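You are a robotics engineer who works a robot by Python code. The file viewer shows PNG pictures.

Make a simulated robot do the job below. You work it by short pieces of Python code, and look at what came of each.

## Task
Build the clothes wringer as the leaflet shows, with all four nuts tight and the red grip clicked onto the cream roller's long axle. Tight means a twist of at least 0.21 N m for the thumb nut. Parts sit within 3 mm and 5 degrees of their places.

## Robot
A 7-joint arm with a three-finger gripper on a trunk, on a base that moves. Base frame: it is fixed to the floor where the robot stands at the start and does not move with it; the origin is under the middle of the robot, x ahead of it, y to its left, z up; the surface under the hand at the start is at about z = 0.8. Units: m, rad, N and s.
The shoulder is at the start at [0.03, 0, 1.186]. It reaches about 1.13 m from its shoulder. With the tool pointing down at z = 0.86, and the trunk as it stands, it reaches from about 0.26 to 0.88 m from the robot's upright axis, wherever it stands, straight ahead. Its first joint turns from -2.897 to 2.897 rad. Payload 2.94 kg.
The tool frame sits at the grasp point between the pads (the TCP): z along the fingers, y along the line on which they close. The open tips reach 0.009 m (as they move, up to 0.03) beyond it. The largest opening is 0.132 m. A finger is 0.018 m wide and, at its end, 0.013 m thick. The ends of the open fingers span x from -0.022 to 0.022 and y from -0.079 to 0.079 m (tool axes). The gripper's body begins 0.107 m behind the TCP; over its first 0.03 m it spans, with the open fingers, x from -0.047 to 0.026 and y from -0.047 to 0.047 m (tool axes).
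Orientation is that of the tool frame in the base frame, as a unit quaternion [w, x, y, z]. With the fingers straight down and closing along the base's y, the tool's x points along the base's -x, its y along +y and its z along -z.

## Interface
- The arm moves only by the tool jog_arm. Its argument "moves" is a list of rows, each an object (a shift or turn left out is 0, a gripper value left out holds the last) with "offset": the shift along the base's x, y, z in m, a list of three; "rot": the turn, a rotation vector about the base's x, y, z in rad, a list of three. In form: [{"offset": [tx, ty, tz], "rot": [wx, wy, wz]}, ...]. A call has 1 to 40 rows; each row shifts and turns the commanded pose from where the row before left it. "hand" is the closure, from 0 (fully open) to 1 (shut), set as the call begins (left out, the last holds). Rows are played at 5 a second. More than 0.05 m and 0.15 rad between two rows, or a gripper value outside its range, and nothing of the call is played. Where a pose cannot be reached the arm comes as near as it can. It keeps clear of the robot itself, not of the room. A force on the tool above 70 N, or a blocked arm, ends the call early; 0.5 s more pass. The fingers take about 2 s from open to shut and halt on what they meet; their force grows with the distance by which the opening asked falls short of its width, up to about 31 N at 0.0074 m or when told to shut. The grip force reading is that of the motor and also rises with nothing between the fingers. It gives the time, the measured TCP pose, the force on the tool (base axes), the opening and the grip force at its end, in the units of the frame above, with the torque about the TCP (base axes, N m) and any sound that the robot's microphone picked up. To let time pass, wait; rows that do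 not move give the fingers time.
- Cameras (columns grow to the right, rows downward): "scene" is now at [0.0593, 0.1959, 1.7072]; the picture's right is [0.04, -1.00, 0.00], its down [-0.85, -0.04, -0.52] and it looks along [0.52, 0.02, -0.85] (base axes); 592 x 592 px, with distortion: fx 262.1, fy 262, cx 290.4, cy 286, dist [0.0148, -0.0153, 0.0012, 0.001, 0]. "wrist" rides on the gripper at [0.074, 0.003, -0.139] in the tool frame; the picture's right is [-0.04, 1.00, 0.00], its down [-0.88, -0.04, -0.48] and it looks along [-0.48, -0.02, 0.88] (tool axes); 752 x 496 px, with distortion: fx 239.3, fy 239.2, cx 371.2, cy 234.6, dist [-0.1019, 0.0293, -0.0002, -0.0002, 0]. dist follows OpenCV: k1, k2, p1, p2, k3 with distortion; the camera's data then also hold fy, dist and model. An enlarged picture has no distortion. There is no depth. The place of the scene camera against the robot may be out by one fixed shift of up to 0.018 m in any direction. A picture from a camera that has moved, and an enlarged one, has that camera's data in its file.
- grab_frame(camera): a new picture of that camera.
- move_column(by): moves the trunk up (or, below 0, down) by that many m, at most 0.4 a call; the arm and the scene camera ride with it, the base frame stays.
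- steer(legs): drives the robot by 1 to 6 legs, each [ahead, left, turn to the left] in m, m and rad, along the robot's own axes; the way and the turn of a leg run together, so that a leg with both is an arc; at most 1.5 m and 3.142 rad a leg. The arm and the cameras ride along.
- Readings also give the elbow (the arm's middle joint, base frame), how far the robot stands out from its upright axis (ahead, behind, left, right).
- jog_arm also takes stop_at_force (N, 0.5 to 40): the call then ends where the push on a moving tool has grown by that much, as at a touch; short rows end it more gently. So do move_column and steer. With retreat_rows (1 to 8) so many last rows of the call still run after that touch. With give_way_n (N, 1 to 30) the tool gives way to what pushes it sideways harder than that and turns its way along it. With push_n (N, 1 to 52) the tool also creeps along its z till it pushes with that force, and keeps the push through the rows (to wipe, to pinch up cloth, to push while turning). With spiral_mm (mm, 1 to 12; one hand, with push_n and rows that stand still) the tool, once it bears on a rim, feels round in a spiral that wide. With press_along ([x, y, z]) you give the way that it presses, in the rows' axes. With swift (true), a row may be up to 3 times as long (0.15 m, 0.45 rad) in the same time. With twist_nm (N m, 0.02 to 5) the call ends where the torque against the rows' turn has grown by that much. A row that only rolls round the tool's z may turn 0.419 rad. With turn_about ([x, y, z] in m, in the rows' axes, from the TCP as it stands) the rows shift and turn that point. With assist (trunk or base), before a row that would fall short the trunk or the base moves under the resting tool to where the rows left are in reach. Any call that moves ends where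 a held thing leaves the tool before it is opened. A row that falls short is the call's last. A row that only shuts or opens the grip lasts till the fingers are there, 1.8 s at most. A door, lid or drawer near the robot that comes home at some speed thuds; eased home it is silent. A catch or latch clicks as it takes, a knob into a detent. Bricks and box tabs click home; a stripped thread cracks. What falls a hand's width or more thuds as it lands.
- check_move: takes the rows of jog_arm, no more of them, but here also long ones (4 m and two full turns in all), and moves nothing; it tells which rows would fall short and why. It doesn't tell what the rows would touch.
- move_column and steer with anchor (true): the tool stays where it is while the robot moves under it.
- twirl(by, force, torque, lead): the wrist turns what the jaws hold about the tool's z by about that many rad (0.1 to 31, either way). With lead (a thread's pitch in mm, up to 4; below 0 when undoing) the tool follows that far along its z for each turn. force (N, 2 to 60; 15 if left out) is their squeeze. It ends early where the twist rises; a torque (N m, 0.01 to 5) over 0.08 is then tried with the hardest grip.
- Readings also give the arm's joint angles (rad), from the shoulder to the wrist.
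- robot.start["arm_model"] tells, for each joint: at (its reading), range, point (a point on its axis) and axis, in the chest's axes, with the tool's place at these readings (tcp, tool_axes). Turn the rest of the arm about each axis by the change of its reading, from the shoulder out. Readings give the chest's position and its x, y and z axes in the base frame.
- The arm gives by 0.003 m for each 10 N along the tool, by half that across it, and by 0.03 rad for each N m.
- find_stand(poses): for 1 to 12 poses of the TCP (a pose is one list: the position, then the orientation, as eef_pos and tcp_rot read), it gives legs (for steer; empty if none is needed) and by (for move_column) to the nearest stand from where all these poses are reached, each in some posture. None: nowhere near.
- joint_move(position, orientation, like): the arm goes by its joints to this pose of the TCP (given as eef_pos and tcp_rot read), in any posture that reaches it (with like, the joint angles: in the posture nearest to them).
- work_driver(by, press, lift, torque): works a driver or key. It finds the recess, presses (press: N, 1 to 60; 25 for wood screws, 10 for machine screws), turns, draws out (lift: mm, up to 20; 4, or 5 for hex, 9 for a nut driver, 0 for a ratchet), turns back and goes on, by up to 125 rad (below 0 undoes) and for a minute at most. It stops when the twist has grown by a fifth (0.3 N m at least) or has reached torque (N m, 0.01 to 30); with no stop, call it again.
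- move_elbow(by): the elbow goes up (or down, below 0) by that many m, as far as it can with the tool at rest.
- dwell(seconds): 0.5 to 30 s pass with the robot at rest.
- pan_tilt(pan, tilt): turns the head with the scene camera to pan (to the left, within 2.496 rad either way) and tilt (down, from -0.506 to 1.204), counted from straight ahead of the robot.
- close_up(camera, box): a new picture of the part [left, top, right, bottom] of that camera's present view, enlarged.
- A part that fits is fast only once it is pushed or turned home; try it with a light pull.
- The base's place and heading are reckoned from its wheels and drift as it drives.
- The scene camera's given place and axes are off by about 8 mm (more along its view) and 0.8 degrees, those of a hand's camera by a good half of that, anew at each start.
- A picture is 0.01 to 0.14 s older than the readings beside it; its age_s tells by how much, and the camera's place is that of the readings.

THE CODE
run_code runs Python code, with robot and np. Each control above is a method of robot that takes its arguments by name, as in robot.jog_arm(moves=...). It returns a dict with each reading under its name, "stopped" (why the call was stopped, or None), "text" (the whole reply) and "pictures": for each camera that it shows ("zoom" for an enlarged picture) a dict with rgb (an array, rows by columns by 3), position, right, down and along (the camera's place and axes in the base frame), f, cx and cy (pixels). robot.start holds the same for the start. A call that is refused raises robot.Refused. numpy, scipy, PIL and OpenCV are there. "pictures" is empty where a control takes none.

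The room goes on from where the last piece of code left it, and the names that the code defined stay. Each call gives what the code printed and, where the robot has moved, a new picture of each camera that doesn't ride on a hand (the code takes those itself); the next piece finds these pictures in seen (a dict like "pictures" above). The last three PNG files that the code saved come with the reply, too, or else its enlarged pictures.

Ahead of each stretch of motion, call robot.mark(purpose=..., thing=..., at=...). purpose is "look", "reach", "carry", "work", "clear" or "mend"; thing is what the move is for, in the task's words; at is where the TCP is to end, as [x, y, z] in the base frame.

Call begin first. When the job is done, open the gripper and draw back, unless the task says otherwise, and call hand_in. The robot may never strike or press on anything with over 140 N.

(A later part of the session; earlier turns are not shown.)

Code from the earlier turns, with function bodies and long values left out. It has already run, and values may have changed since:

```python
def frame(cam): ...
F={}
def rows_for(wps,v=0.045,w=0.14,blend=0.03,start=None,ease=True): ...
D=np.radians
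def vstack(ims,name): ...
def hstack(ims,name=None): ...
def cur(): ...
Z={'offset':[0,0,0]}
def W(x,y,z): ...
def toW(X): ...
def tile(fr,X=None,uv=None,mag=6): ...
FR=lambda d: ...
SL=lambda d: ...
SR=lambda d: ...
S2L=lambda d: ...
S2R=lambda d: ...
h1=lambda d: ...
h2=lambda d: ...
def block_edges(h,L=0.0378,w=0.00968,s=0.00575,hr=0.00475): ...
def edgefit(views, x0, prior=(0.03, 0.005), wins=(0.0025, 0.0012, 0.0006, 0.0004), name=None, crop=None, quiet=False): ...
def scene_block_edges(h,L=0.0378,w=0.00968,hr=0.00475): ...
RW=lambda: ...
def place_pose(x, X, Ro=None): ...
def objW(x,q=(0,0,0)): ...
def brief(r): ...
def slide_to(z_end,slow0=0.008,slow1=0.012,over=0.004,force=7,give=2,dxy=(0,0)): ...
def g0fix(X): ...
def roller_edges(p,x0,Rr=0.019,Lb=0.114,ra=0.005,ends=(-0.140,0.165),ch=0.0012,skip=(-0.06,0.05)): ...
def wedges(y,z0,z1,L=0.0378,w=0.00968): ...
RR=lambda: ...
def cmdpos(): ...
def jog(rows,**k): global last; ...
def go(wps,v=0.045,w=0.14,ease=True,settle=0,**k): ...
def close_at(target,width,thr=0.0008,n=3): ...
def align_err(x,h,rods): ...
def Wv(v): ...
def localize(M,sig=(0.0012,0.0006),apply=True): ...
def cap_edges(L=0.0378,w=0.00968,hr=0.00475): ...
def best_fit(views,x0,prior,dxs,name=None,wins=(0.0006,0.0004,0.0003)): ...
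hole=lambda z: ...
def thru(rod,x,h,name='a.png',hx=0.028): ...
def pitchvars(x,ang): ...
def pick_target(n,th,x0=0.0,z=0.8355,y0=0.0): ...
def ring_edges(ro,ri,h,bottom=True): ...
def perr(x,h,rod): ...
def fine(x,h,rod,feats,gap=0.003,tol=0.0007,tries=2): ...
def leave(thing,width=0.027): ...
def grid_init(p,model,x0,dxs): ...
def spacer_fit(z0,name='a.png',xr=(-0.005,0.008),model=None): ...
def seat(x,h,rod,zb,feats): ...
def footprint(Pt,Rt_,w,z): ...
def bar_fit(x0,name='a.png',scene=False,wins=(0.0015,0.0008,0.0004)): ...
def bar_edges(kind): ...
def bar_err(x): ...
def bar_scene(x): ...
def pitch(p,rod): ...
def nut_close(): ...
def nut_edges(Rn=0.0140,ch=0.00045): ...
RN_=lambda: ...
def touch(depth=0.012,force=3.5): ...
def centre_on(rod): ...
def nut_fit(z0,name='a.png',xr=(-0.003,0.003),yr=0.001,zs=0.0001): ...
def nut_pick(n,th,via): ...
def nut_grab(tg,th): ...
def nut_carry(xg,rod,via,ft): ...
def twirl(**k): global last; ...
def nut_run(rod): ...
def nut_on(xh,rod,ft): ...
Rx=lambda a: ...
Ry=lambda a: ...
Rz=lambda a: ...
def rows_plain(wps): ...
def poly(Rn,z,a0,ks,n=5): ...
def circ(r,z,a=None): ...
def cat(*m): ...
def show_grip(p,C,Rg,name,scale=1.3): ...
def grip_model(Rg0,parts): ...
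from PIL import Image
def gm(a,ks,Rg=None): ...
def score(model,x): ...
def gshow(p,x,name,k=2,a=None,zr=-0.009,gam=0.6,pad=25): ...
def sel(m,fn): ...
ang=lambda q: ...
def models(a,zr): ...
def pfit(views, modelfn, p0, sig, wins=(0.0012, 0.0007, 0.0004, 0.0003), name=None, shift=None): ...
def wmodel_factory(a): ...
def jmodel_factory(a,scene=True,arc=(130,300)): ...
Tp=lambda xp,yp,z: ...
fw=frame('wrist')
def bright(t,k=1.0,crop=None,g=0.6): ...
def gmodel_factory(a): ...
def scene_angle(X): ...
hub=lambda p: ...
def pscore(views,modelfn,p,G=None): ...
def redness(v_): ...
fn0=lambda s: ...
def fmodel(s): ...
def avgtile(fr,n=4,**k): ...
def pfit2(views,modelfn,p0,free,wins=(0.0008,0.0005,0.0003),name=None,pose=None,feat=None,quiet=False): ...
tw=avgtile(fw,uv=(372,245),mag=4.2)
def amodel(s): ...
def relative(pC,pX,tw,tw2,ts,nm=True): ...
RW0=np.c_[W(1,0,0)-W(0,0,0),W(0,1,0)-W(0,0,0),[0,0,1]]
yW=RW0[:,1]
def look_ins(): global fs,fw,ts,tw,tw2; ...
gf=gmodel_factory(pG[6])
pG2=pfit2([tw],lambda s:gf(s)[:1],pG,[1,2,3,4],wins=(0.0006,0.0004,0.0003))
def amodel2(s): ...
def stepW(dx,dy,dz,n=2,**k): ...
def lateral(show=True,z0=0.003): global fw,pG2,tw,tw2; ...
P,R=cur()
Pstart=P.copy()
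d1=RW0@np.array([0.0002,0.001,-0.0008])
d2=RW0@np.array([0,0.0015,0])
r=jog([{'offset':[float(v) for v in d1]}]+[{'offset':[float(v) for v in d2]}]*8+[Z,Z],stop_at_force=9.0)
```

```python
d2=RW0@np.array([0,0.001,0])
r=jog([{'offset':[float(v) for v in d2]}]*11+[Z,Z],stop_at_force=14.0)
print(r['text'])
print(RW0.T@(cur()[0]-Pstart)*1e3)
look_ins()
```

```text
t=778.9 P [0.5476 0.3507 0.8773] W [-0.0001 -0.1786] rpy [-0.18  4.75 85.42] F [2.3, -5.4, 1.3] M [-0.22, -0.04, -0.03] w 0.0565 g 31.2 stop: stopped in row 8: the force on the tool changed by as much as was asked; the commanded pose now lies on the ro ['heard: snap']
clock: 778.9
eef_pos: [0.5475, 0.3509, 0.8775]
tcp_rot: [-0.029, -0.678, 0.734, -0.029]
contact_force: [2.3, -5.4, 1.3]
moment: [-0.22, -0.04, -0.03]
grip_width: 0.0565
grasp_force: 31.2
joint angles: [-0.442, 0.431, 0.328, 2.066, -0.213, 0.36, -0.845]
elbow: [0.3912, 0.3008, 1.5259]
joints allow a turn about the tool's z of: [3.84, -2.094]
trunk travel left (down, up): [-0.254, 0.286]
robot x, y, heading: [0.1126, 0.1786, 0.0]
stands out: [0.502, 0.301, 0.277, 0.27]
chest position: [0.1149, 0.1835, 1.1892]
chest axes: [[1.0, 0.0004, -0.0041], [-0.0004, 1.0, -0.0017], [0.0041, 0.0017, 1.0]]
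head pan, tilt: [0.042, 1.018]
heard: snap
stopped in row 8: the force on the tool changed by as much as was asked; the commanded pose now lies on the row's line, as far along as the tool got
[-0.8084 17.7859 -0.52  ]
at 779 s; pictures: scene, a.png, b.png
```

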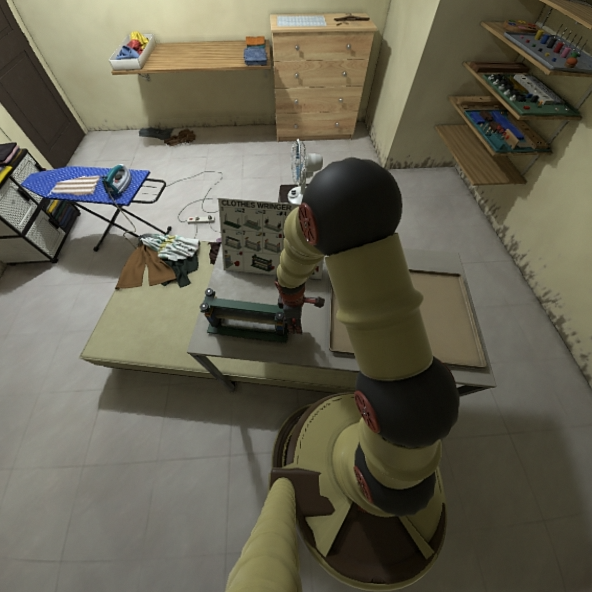

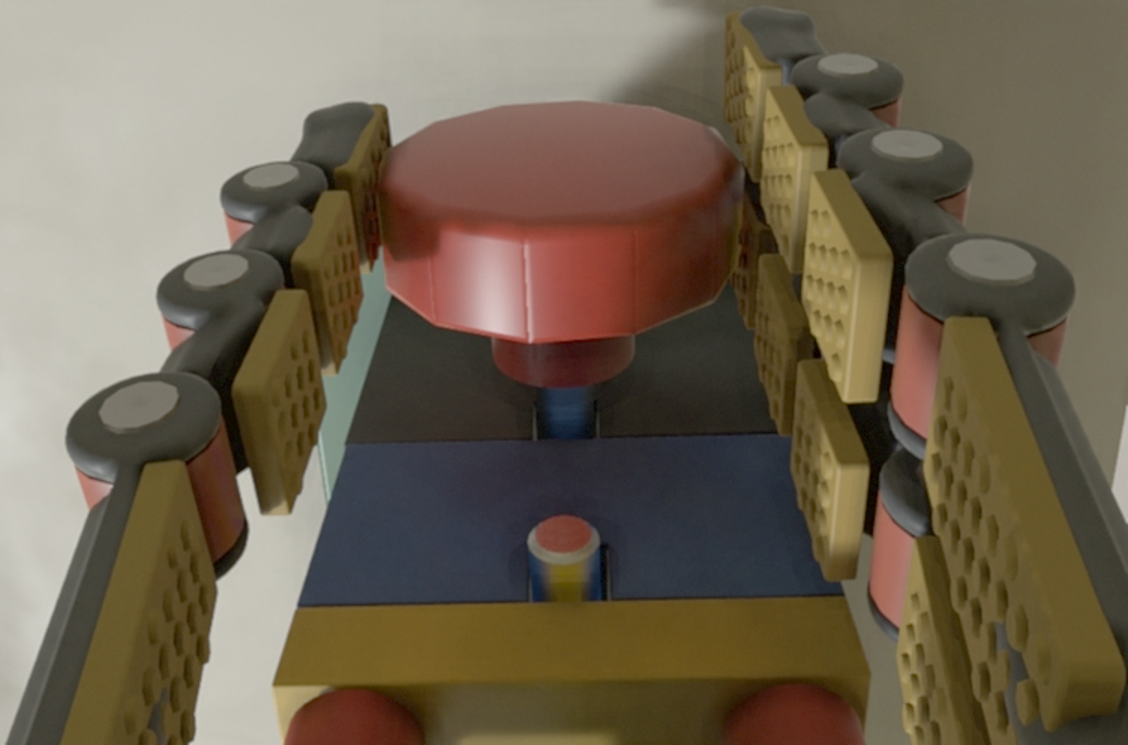

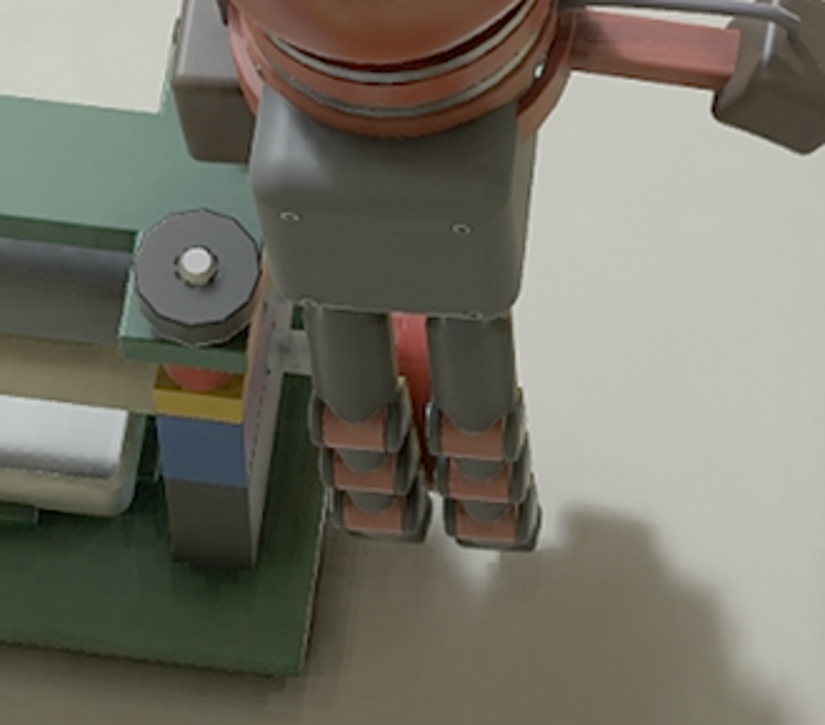

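```python
fs=frame('scene'); tl0=avgtile(fs,n=3,X=W(0,0.11,0.87),mag=6); tr0=avgtile(fs,n=3,X=W(0,-0.10,0.87),mag=6)
Psn=cur()[0].copy()
robot.mark(purpose='work',thing='red grip',at=[float(v) for v in Psn-0.004*yW])
d2=RW0@np.array([0,-0.0006,0])
r=jog([{'offset':[float(v) for v in d2]}]*14+[Z,Z],stop_at_force=9.0)
print(RW0.T@(cur()[0]-Psn)*1e3)
r=robot.dwell(seconds=0.6); print(RW0.T@np.array(r['contact_force']),r['moment'],[l for l in r['text'].split('\n') if 'heard' in l])
look_ins()
tl1=avgtile(fs,n=3,X=W(0,0.11,0.87),mag=6); tr1=avgtile(fs,n=3,X=W(0,-0.10,0.87),mag=6)
c=(150,200,440,400)
vstack([hstack([bright(tl0,2.2,c),bright(tr0,2.2,c)],'t1.png') or Image.open('t1.png'),hstack([bright(tl1,2.2,c),bright(tr1,2.2,c)],'t2.png') or Image.open('t2.png')],'c.png')
bright(tile(fw,uv=(372,265),mag=3.2),1.5).save('a.png')
```

```text
t=782.0 P [0.5482 0.348  0.8786] W [ 0.0007 -0.1812] rpy [ 0.04  4.05 85.29] F [-0.6, -2.1, -0.6] M [-0.03, 0.0, 0.01] w 0.0565 g 30.6 stop: stopped in row 13: the force on the tool changed by as much as was asked; the commanded pose now lies on the r ['heard: pop']
[ 0.8173 -2.6283  1.2579]
[-0.3744 -2.4454 -1.1   ] [-0.01, 0.01, 0.03] []
at 783 s; pictures: scene, t2.png, c.png, a.png
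```

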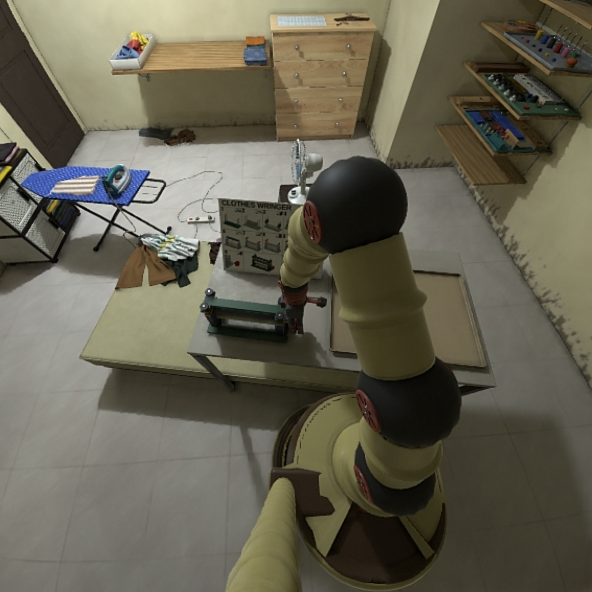

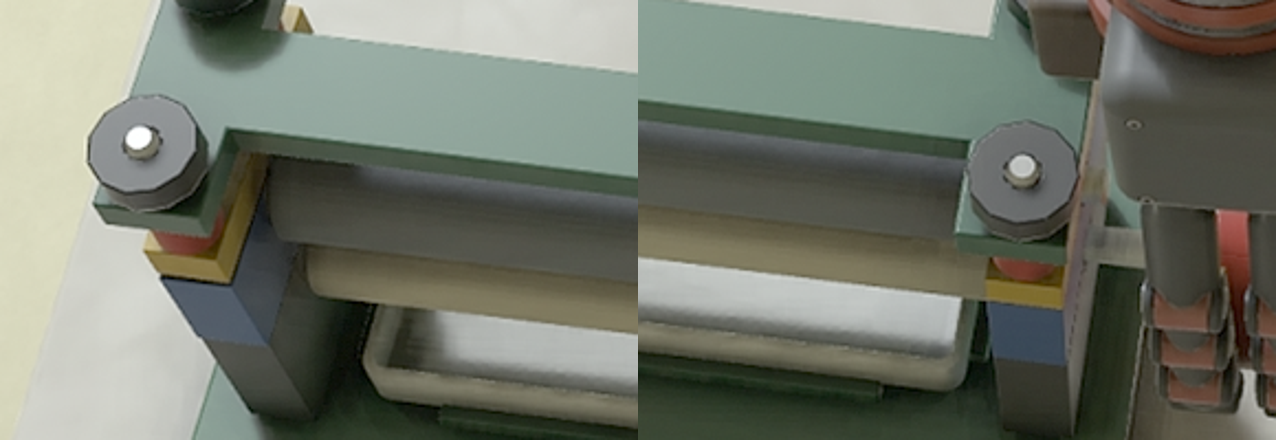

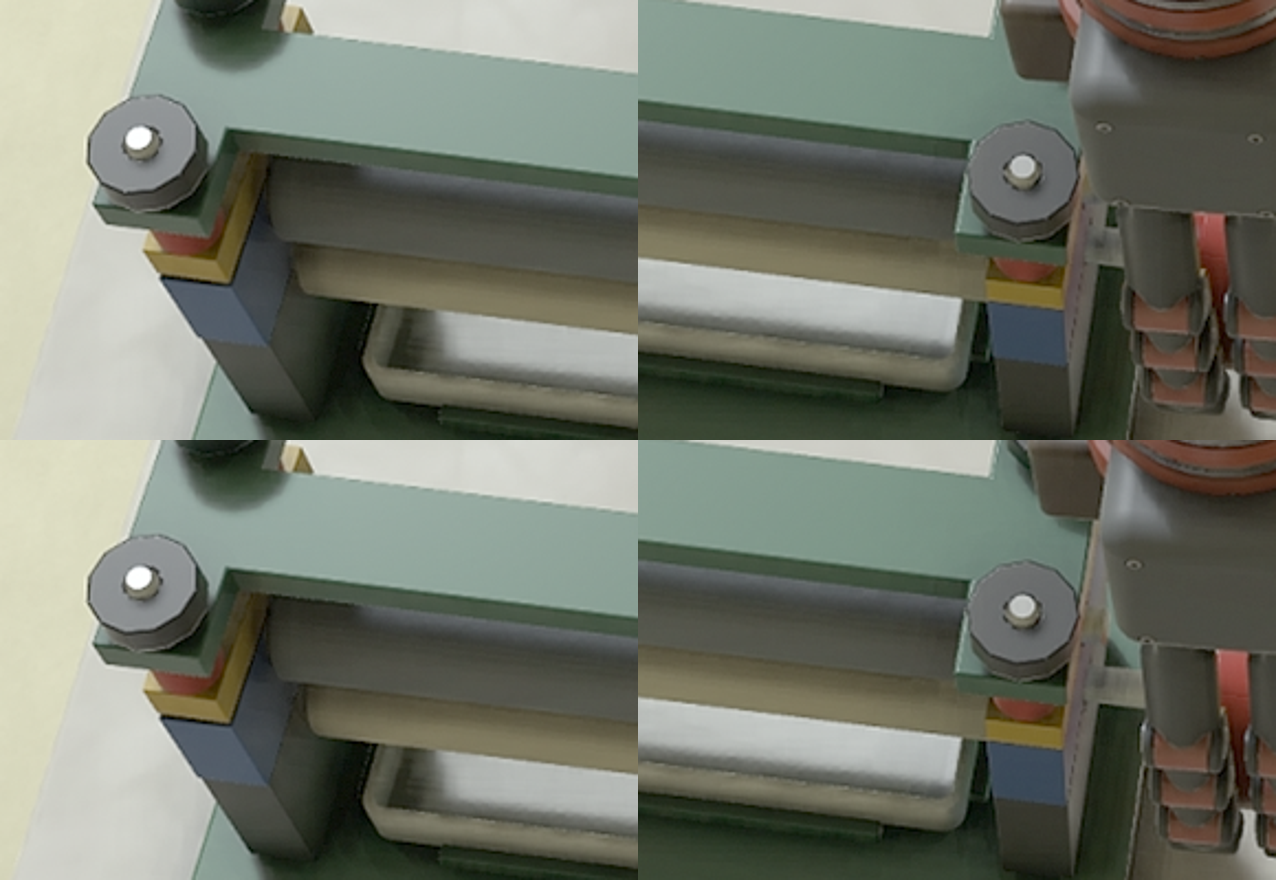

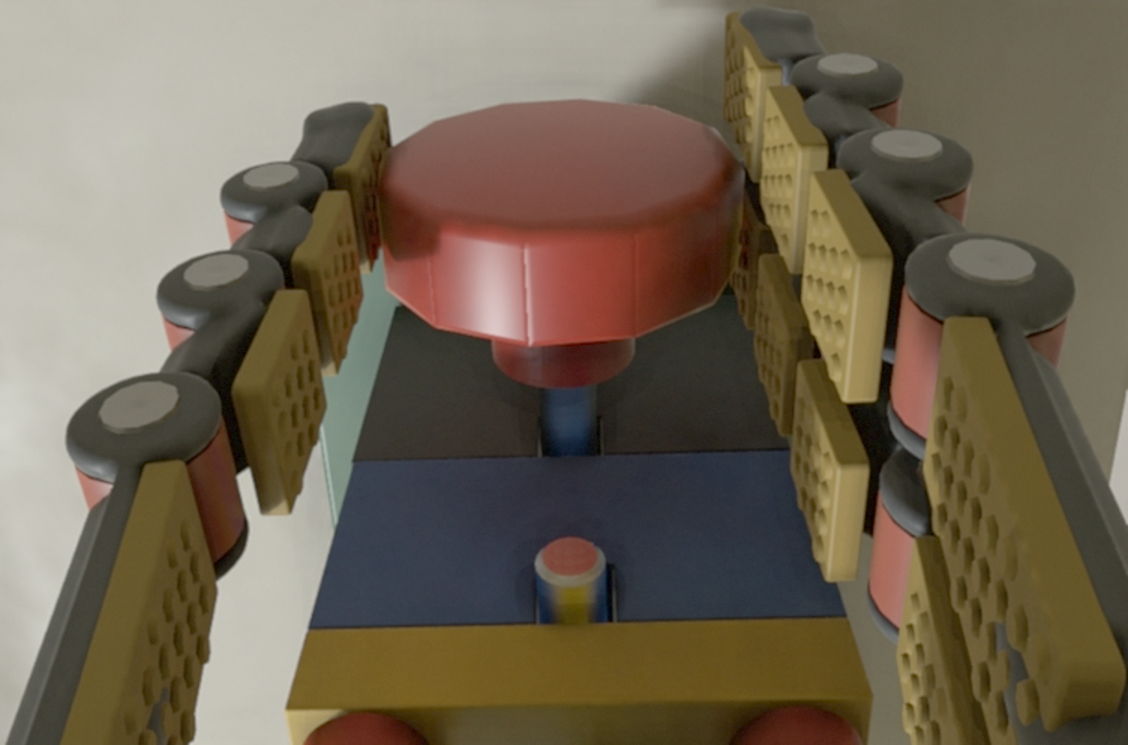

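```python
Ppop=cur()[0].copy()
robot.mark(purpose='mend',thing='red grip',at=[float(v) for v in Ppop-0.010*yW])
mk=lambda dy,dz=0,dx=0:{'offset':[float(v) for v in RW0@np.array([dx,dy,dz])*1e-3]}
r=jog([mk(-0.6,-0.15)]*5+[mk(-1.4)]*5+[Z,Z],stop_at_force=5.5)
print(RW0.T@(cur()[0]-Ppop)*1e3)
look_ins()
tl2=avgtile(fs,n=3,X=W(0,0.11,0.87),mag=6)
c=(220,260,360,380)
hstack([bright(t_,3.2,c) for t_ in(tl0,tl1,tl2)],'c.png')
pG3=pfit2([tw],lambda s:gf(s)[:1],pG2+np.r_[0,D(3),np.zeros(9)],[1,2,3,4],wins=(0.0012,0.0006,0.0003),name='fit.png')
```

```text
t=785.1 P [0.5467 0.338  0.8768] W [ 0.0002 -0.1912] rpy [-0.05  3.81 85.26] F [1.4, 1.3, 0.2] M [0.03, -0.02, 0.0] w 0.0565 g 30.8 stop:  ['mean force: [0.82, 0.93, 1.1]']
   err mm [-0.5  0.  -1. ]
[ -0.5406 -10.0152  -1.7148]
rot [ 0.   -1.32  0.6 ] t [-3.01 -0.47 18.81] shape [ 0.6325 -0.0062  0.029   0.0279  0.012 ] n [53] res 0.155 sd [1.86 3.47 0.04 0.1 ]
at 785 s; pictures: scene, b.png, c.png, fit.png
```

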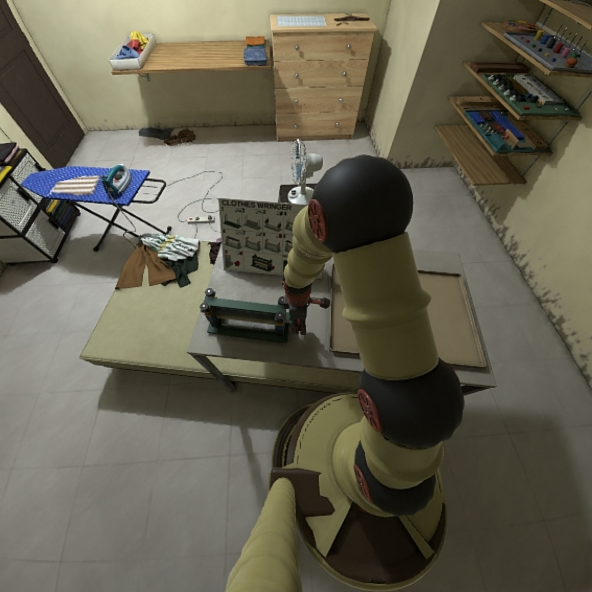

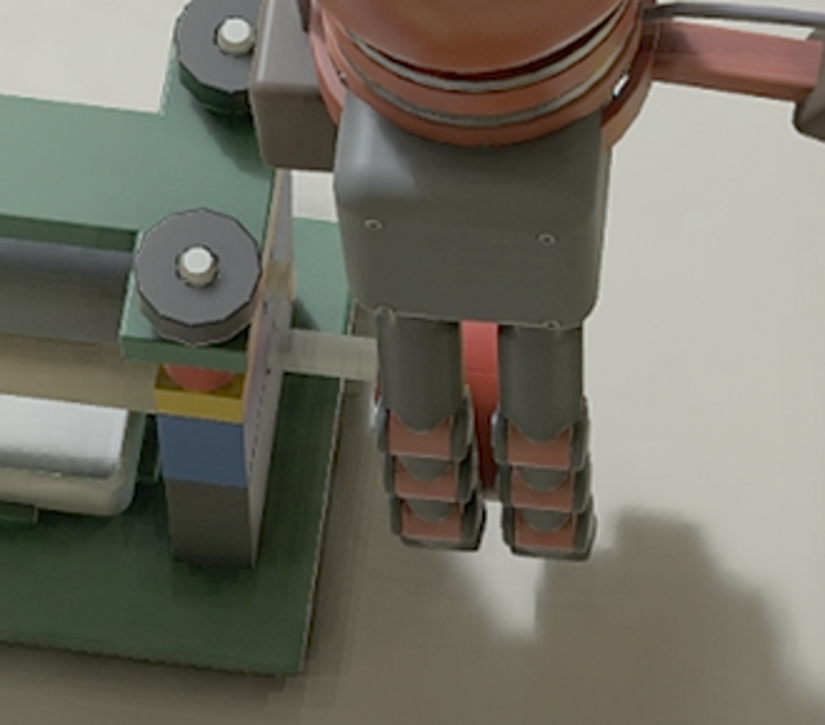

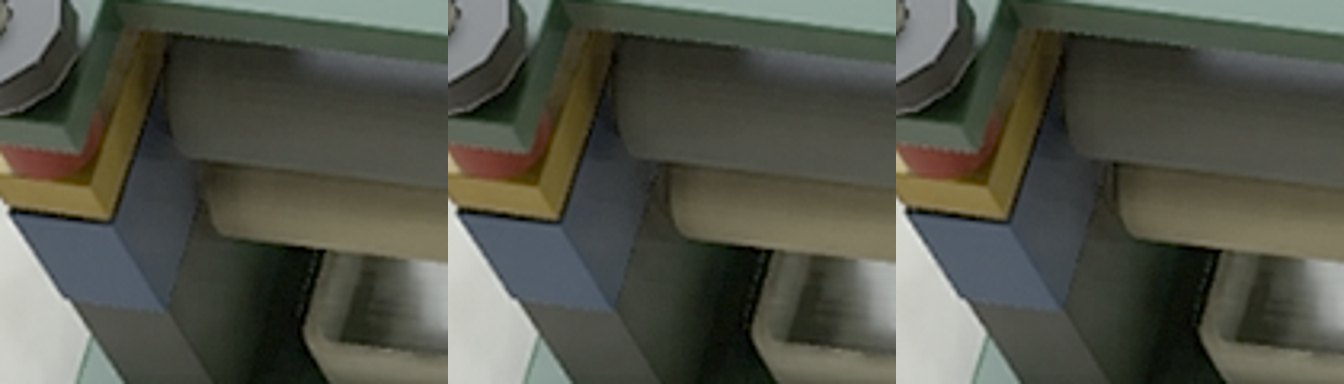

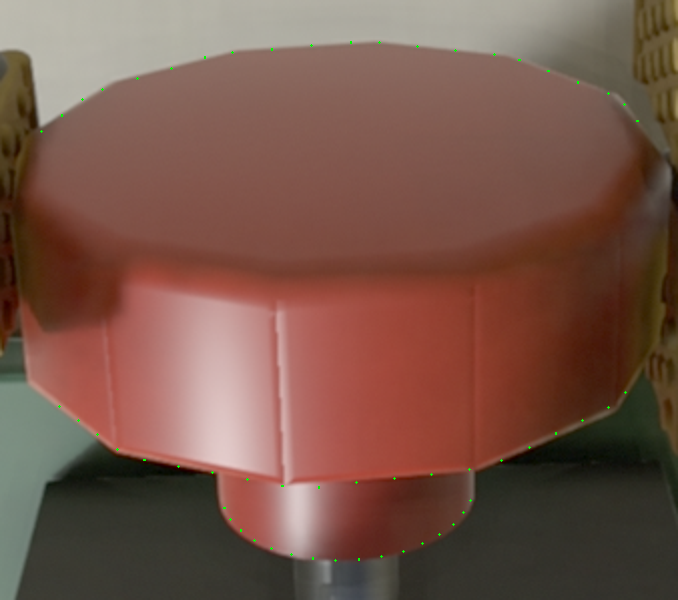

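```python
P0=cur()[0].copy()
robot.mark(purpose='work',thing='red grip',at=[float(v) for v in P0+0.013*yW])
r=jog([mk(1.5,0.25,0.1)]*2+[mk(1.5)]*4+[mk(0.8)]*14+[Z,Z],stop_at_force=17.0)
print(r['text'])
print(RW0.T@(cur()[0]-P0)*1e3)
r=robot.dwell(seconds=0.6); print(RW0.T@np.array(r['contact_force']),r['moment'],[l for l in r['text'].split('\n') if 'heard' in l])
look_ins()
tl3=avgtile(fs,n=3,X=W(0,0.11,0.87),mag=6)
hstack([bright(t_,3.2,c) for t_ in(tl0,tl2,tl3)],'c.png')
pG4=pfit2([tw],lambda s:gf(s)[:1],pG3,[1,2,3,4,5],wins=(0.0012,0.0006,0.0003))
```

```text
t=789.7 P [0.5472 0.3519 0.8782] W [-0.0006 -0.1774] rpy [ 0.17  4.27 85.31] F [0.5, -5.2, -0.8] M [-0.01, -0.06, -0.05] w 0.0565 g 31.0 stop: stopped in row 20: the force on the tool changed by as much as was asked; the commanded pose now lies on the r ['heard: snap']
clock: 789.7
eef_pos: [0.5475, 0.3514, 0.8787]
tcp_rot: [-0.029, -0.677, 0.735, -0.025]
contact_force: [0.5, -5.2, -0.8]
moment: [-0.01, -0.06, -0.05]
grip_width: 0.0565
grasp_force: 31.0
joint angles: [-0.435, 0.429, 0.33, 2.065, -0.183, 0.36, -0.881]
elbow: [0.3907, 0.2984, 1.5263]
joints allow a turn about the tool's z of: [3.84, -2.094]
trunk travel left (down, up): [-0.254, 0.286]
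robot x, y, heading: [0.1126, 0.1787, 0.0]
stands out: [0.504, 0.301, 0.277, 0.27]
chest position: [0.1151, 0.1836, 1.1892]
chest axes: [[1.0, 0.0005, -0.0043], [-0.0005, 1.0, -0.0017], [0.0042, 0.0017, 1.0]]
head pan, tilt: [0.042, 1.018]
heard: snap
stopped in row 20: the force on the tool changed by as much as was asked; the commanded pose now lies on the row's line, as far along as the tool got
[-0.8332 13.8248  1.3481]
[-2.2104 -3.2193  2.3   ] [-0.13, 0.1, -0.05] []
rot [ 0.   -2.33  0.13] t [-2.48 -1.49 17.82] shape [ 0.6325 -0.0062  0.029   0.0279  0.012 ] n [57] res 0.075 sd [1.85 2.23 0.12 0.06 0.18]
at 790 s; pictures: scene, a.png, b.png, c.png
```

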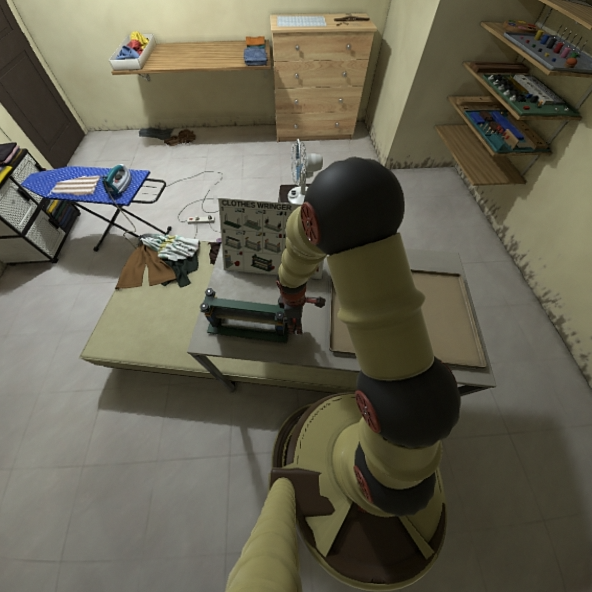

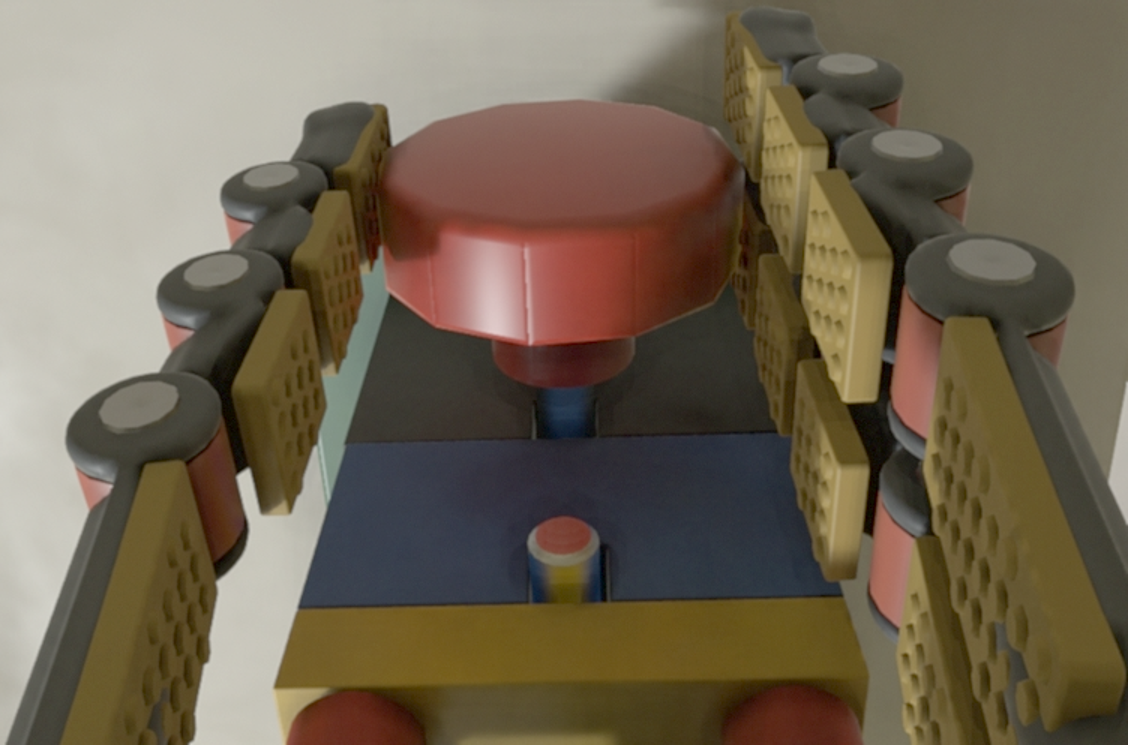

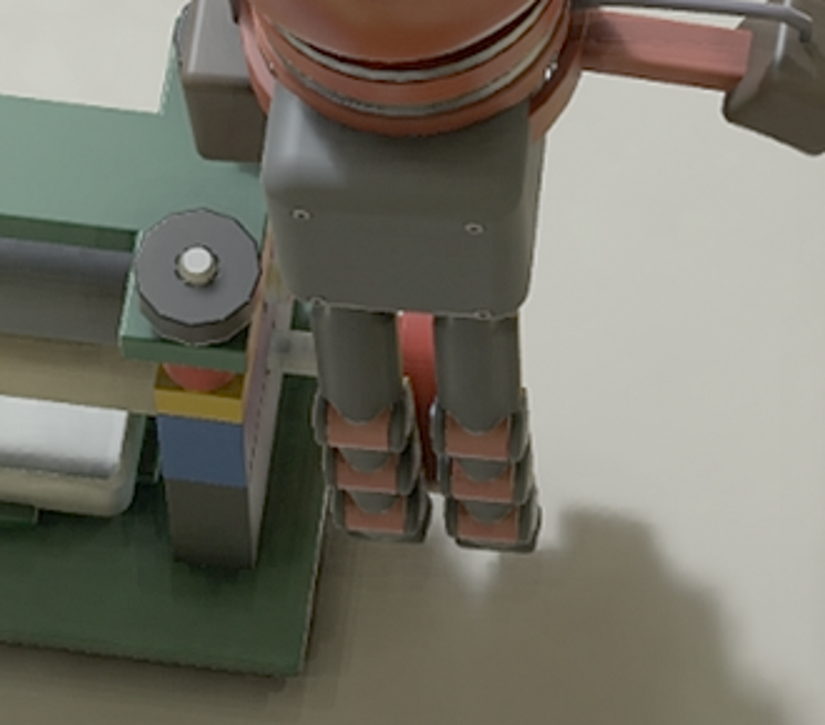

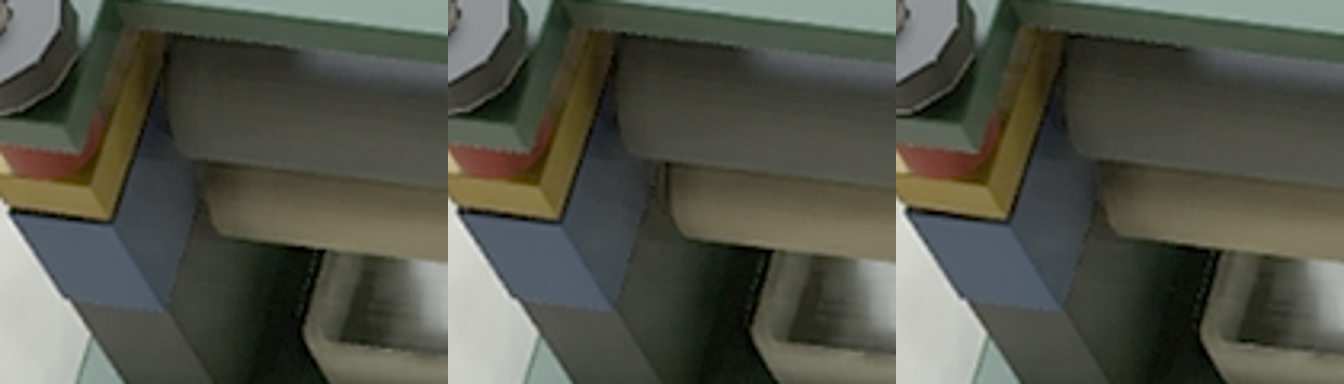

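```python
P0=cur()[0].copy()
robot.mark(purpose='work',thing='red grip',at=[float(v) for v in P0-0.0016*yW])
r=jog([mk(-0.5,0.1,-0.06)]*6+[Z,Z,Z],stop_at_force=5.5)
print(RW0.T@(cur()[0]-P0)*1e3, RW0.T@np.array(r['contact_force']))
look_ins()
tl4=avgtile(fs,n=3,X=W(0,0.11,0.87),mag=6)
hstack([bright(t_,3.2,c) for t_ in(tl3,tl4,tl2)],'c.png')
```

```text
t=792.2 P [0.548  0.3492 0.8777] W [ 0.0005 -0.18  ] rpy [-0.2   3.87 85.42] F [-1.0, 1.5, -0.4] M [-0.06, 0.02, 0.1] w 0.0565 g 31.1 stop:  ['mean force: [-0.21, 1.44, -1.31]']
   err mm [ 1.5  0.3 -1.1]
[ 1.1123 -2.5566 -0.4628] [-1.1351  1.4006 -0.4   ]
at 792 s; pictures: scene, a.png, b.png, c.png
```

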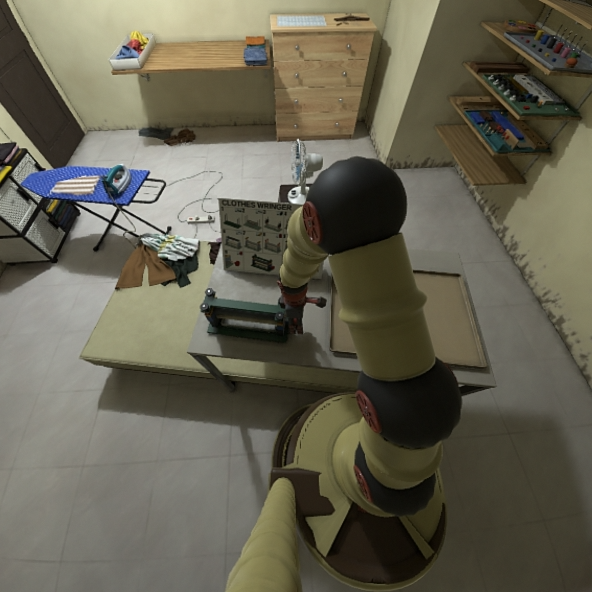

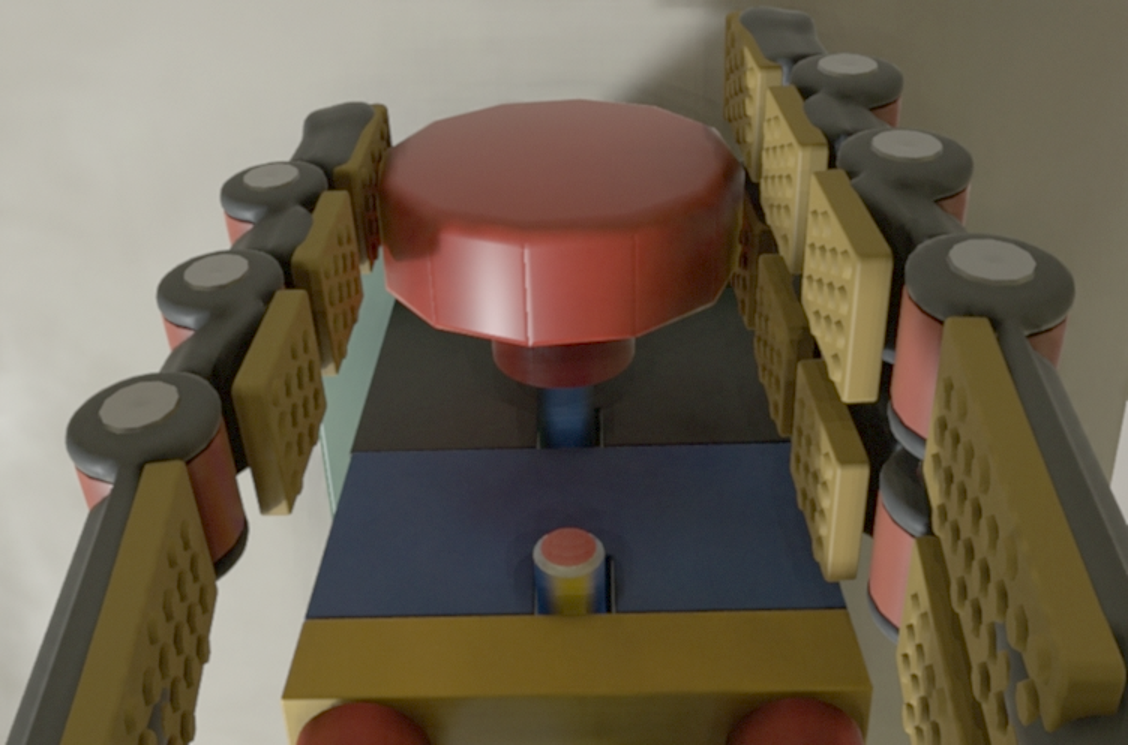

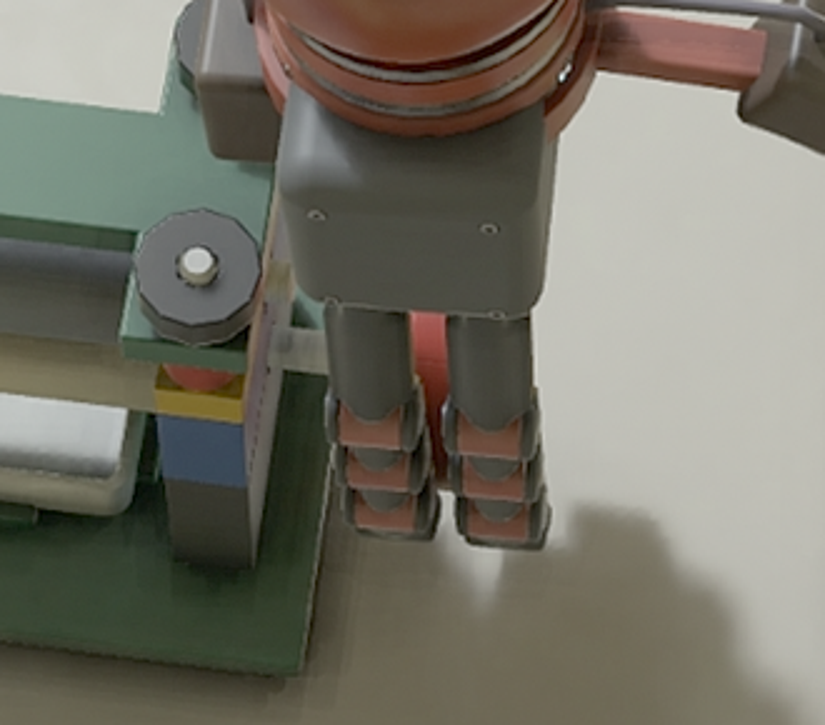

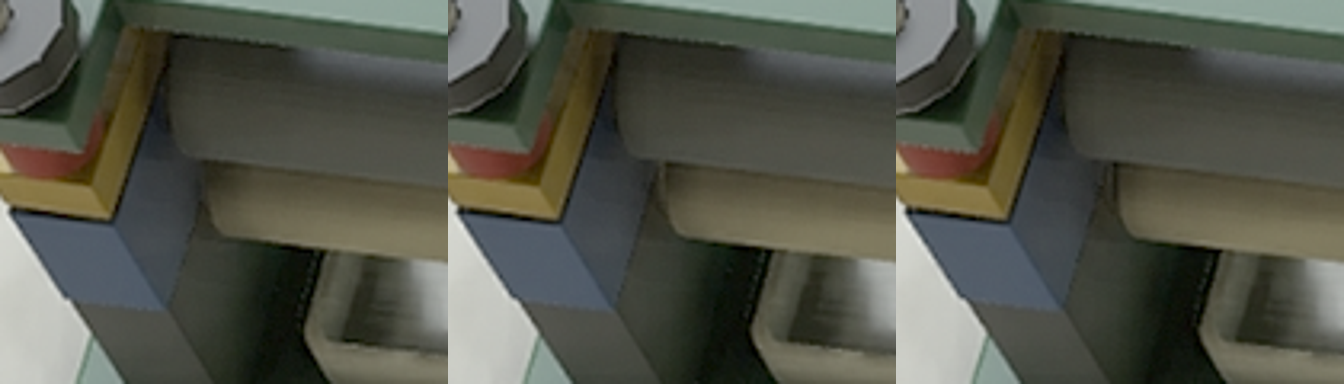

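```python
import os,glob
print(sorted((os.path.basename(f),os.path.getsize(f)//1000) for f in glob.glob('*.png')))
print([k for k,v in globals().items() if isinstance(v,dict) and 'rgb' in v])
fw=frame('wrist'); Image.fromarray(fw['rgb']).save('w.png')
```

```text
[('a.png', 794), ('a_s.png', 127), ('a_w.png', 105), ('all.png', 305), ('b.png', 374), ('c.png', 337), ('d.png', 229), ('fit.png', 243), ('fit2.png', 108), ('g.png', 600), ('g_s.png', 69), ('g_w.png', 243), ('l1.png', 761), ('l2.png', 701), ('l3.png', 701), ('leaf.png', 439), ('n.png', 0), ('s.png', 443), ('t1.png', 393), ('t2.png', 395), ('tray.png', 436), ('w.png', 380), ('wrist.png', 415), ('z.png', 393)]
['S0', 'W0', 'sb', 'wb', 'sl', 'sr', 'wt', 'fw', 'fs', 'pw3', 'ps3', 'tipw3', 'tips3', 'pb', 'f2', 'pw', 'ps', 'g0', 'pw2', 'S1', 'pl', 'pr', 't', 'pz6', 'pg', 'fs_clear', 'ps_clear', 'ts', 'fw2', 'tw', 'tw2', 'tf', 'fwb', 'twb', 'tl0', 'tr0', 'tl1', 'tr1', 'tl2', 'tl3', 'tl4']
at 792 s; pictures: w.png
```

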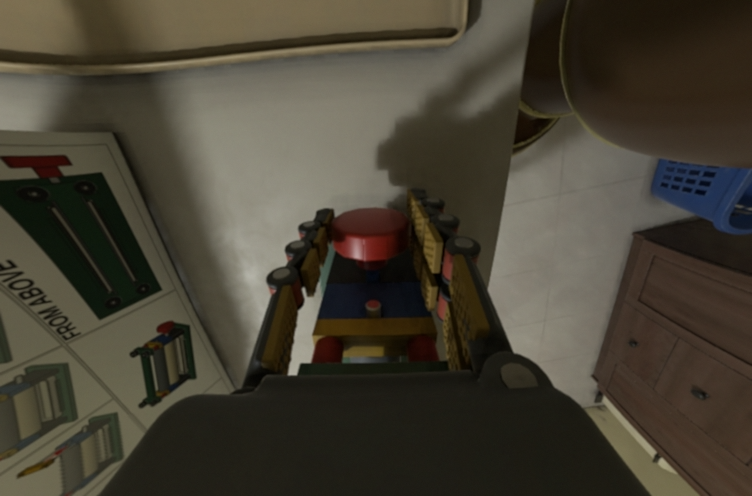

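```python
tL=avgtile(fw,n=3,uv=(75,235),mag=2.6); bright(tL,1.5,g=0.5).save('a.png')
print({k:np.round(toW(F[k]),4) for k in('RN','RF','LN','LF')})
```

```text
{'RN': array([-0.028 , -0.1247,  0.9668]), 'RF': array([ 0.028 , -0.1247,  0.9667]), 'LN': array([-0.0279,  0.1248,  0.967 ]), 'LF': array([0.0279, 0.1247, 0.9671])}
at 792 s; pictures: a.png
```

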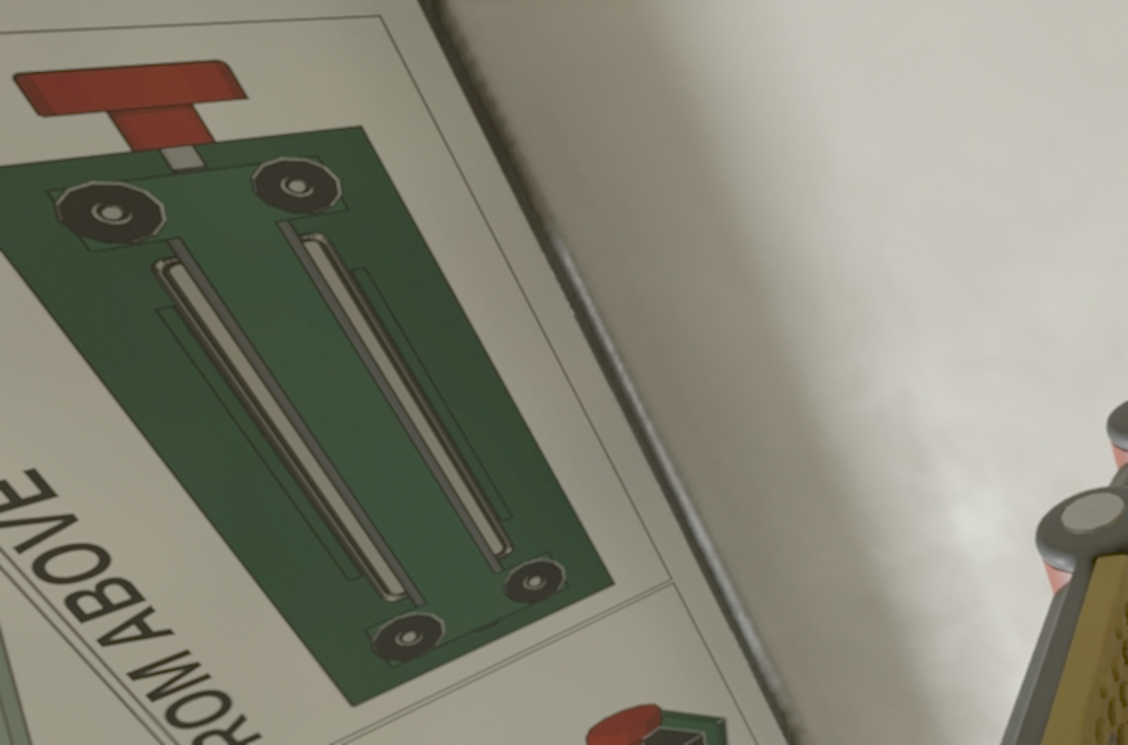

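View /tmp/leaf.png

```text
The path /tmp/leaf.png does not exist. Please provide a valid path.
```

```python
import cv2
src_=np.float32([[113,213],[297,186],[409,637],[535,581]]); dst=np.float32([[0.028,-0.1247],[-0.028,-0.1247],[0.028,0.1247],[-0.028,0.1247]])
Hm=cv2.getPerspectiveTransform(src_,dst)
pts={'hub face':[[133,151],[215,143]],'disc front':[[42,116],[247,98]],'disc rear':[[16,74],[222,60]],'base edge':[[60,160],[362,126]],'bar edge':[[176,171],[208,168]],'base far':[[355,706],[614,583]]}
for k,v in pts.items(): print(k,np.round(cv2.perspectiveTransform(np.float32([v]),Hm)[0]*1e3,1).tolist())
P,R=cur(); pG5=pfit2([tw],lambda s:gf(s)[:1],pG4,[1,2,3,4,5],wins=(0.0008,0.0005,0.0003))
print('hub face now',toW(P+R@hub(pG5)))
```

```text
hub face [[12.199999809265137, -150.0], [-11.5, -149.3000030517578]]
disc front [[28.799999237060547, -168.3000030517578], [-28.899999618530273, -168.0]]
disc rear [[28.0, -185.89999389648438], [-28.299999237060547, -185.8000030517578]]
base edge [[31.899999618530273, -149.6999969482422], [-60.5, -149.3000030517578]]
bar edge [[4.300000190734863, -139.10000610351562], [-5.0, -138.60000610351562]]
base far [[59.0, 149.3000030517578], [-59.5, 148.8000030517578]]
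rot [ 0.   -1.92  0.41] t [-2.93 -1.29 17.22] shape [ 0.6325 -0.0062  0.029   0.0279  0.012 ] n [57] res 0.079 sd [1.88 2.23 0.12 0.05 0.18]
hub face now [ 0.0016 -0.1503  0.8594]
at 792 s; pictures: none, as the robot has not moved
```

```python
P,R=cur(); Pend=W(0,-0.29,1.02)
wps=[(P-0.03*yW+[0,0,0.02],None,0.015),(Pend,RR())]
rows=[Z]*4+rows_for(wps,0.04,0.1,start=(cmdpos(),R))
print(len(rows),robot.check_move(moves=rows)['text'])
robot.mark(purpose='clear',thing='red grip',at=[float(v) for v in Pend])
r=jog(rows+[Z],hand=0.0)
print(r['text'])
fs=frame('scene'); fw=frame('wrist')
bright(avgtile(fs,n=3,X=W(0,-0.03,0.88),mag=4.2),1.9,g=0.7).save('a.png')
bright(avgtile(fw,n=2,X=W(0,-0.12,0.88),mag=2.8),1.5).save('b.png')
Image.fromarray(fw['rgb']).save('w.png')
```

```text
12 every row is in reach
t=796.5 P [0.537  0.2411 1.0204] W [-0.0004 -0.2886] rpy [ 0.09 -0.11 84.75] F [0.3, -0.6, 0.1] M [-0.02, -0.01, 0.0] w 0.1319 g 0.1 stop:  []
   err mm [-0.3  1.4  0.4]
clock: 796.5
eef_pos: [0.5372, 0.2411, 1.0204]
tcp_rot: [0.0, -0.674, 0.739, 0.001]
contact_force: [0.3, -0.6, 0.1]
moment: [-0.02, -0.01, 0.0]
grip_width: 0.1319
grasp_force: 0.1
joint angles: [-0.143, 0.105, 0.215, 2.236, 0.007, 0.583, -1.342]
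elbow: [0.2737, 0.2006, 1.6121]
joints allow a turn about the tool's z of: [4.363, -1.571]
trunk travel left (down, up): [-0.254, 0.286]
robot x, y, heading: [0.1126, 0.1786, 0.0]
stands out: [0.515, 0.301, 0.276, 0.27]
chest position: [0.115, 0.1834, 1.1902]
chest axes: [[1.0, 0.0002, -0.0034], [-0.0002, 1.0, -0.0015], [0.0034, 0.0015, 1.0]]
head pan, tilt: [0.042, 1.018]
at 797 s; pictures: scene, a.png, b.png, w.png
```

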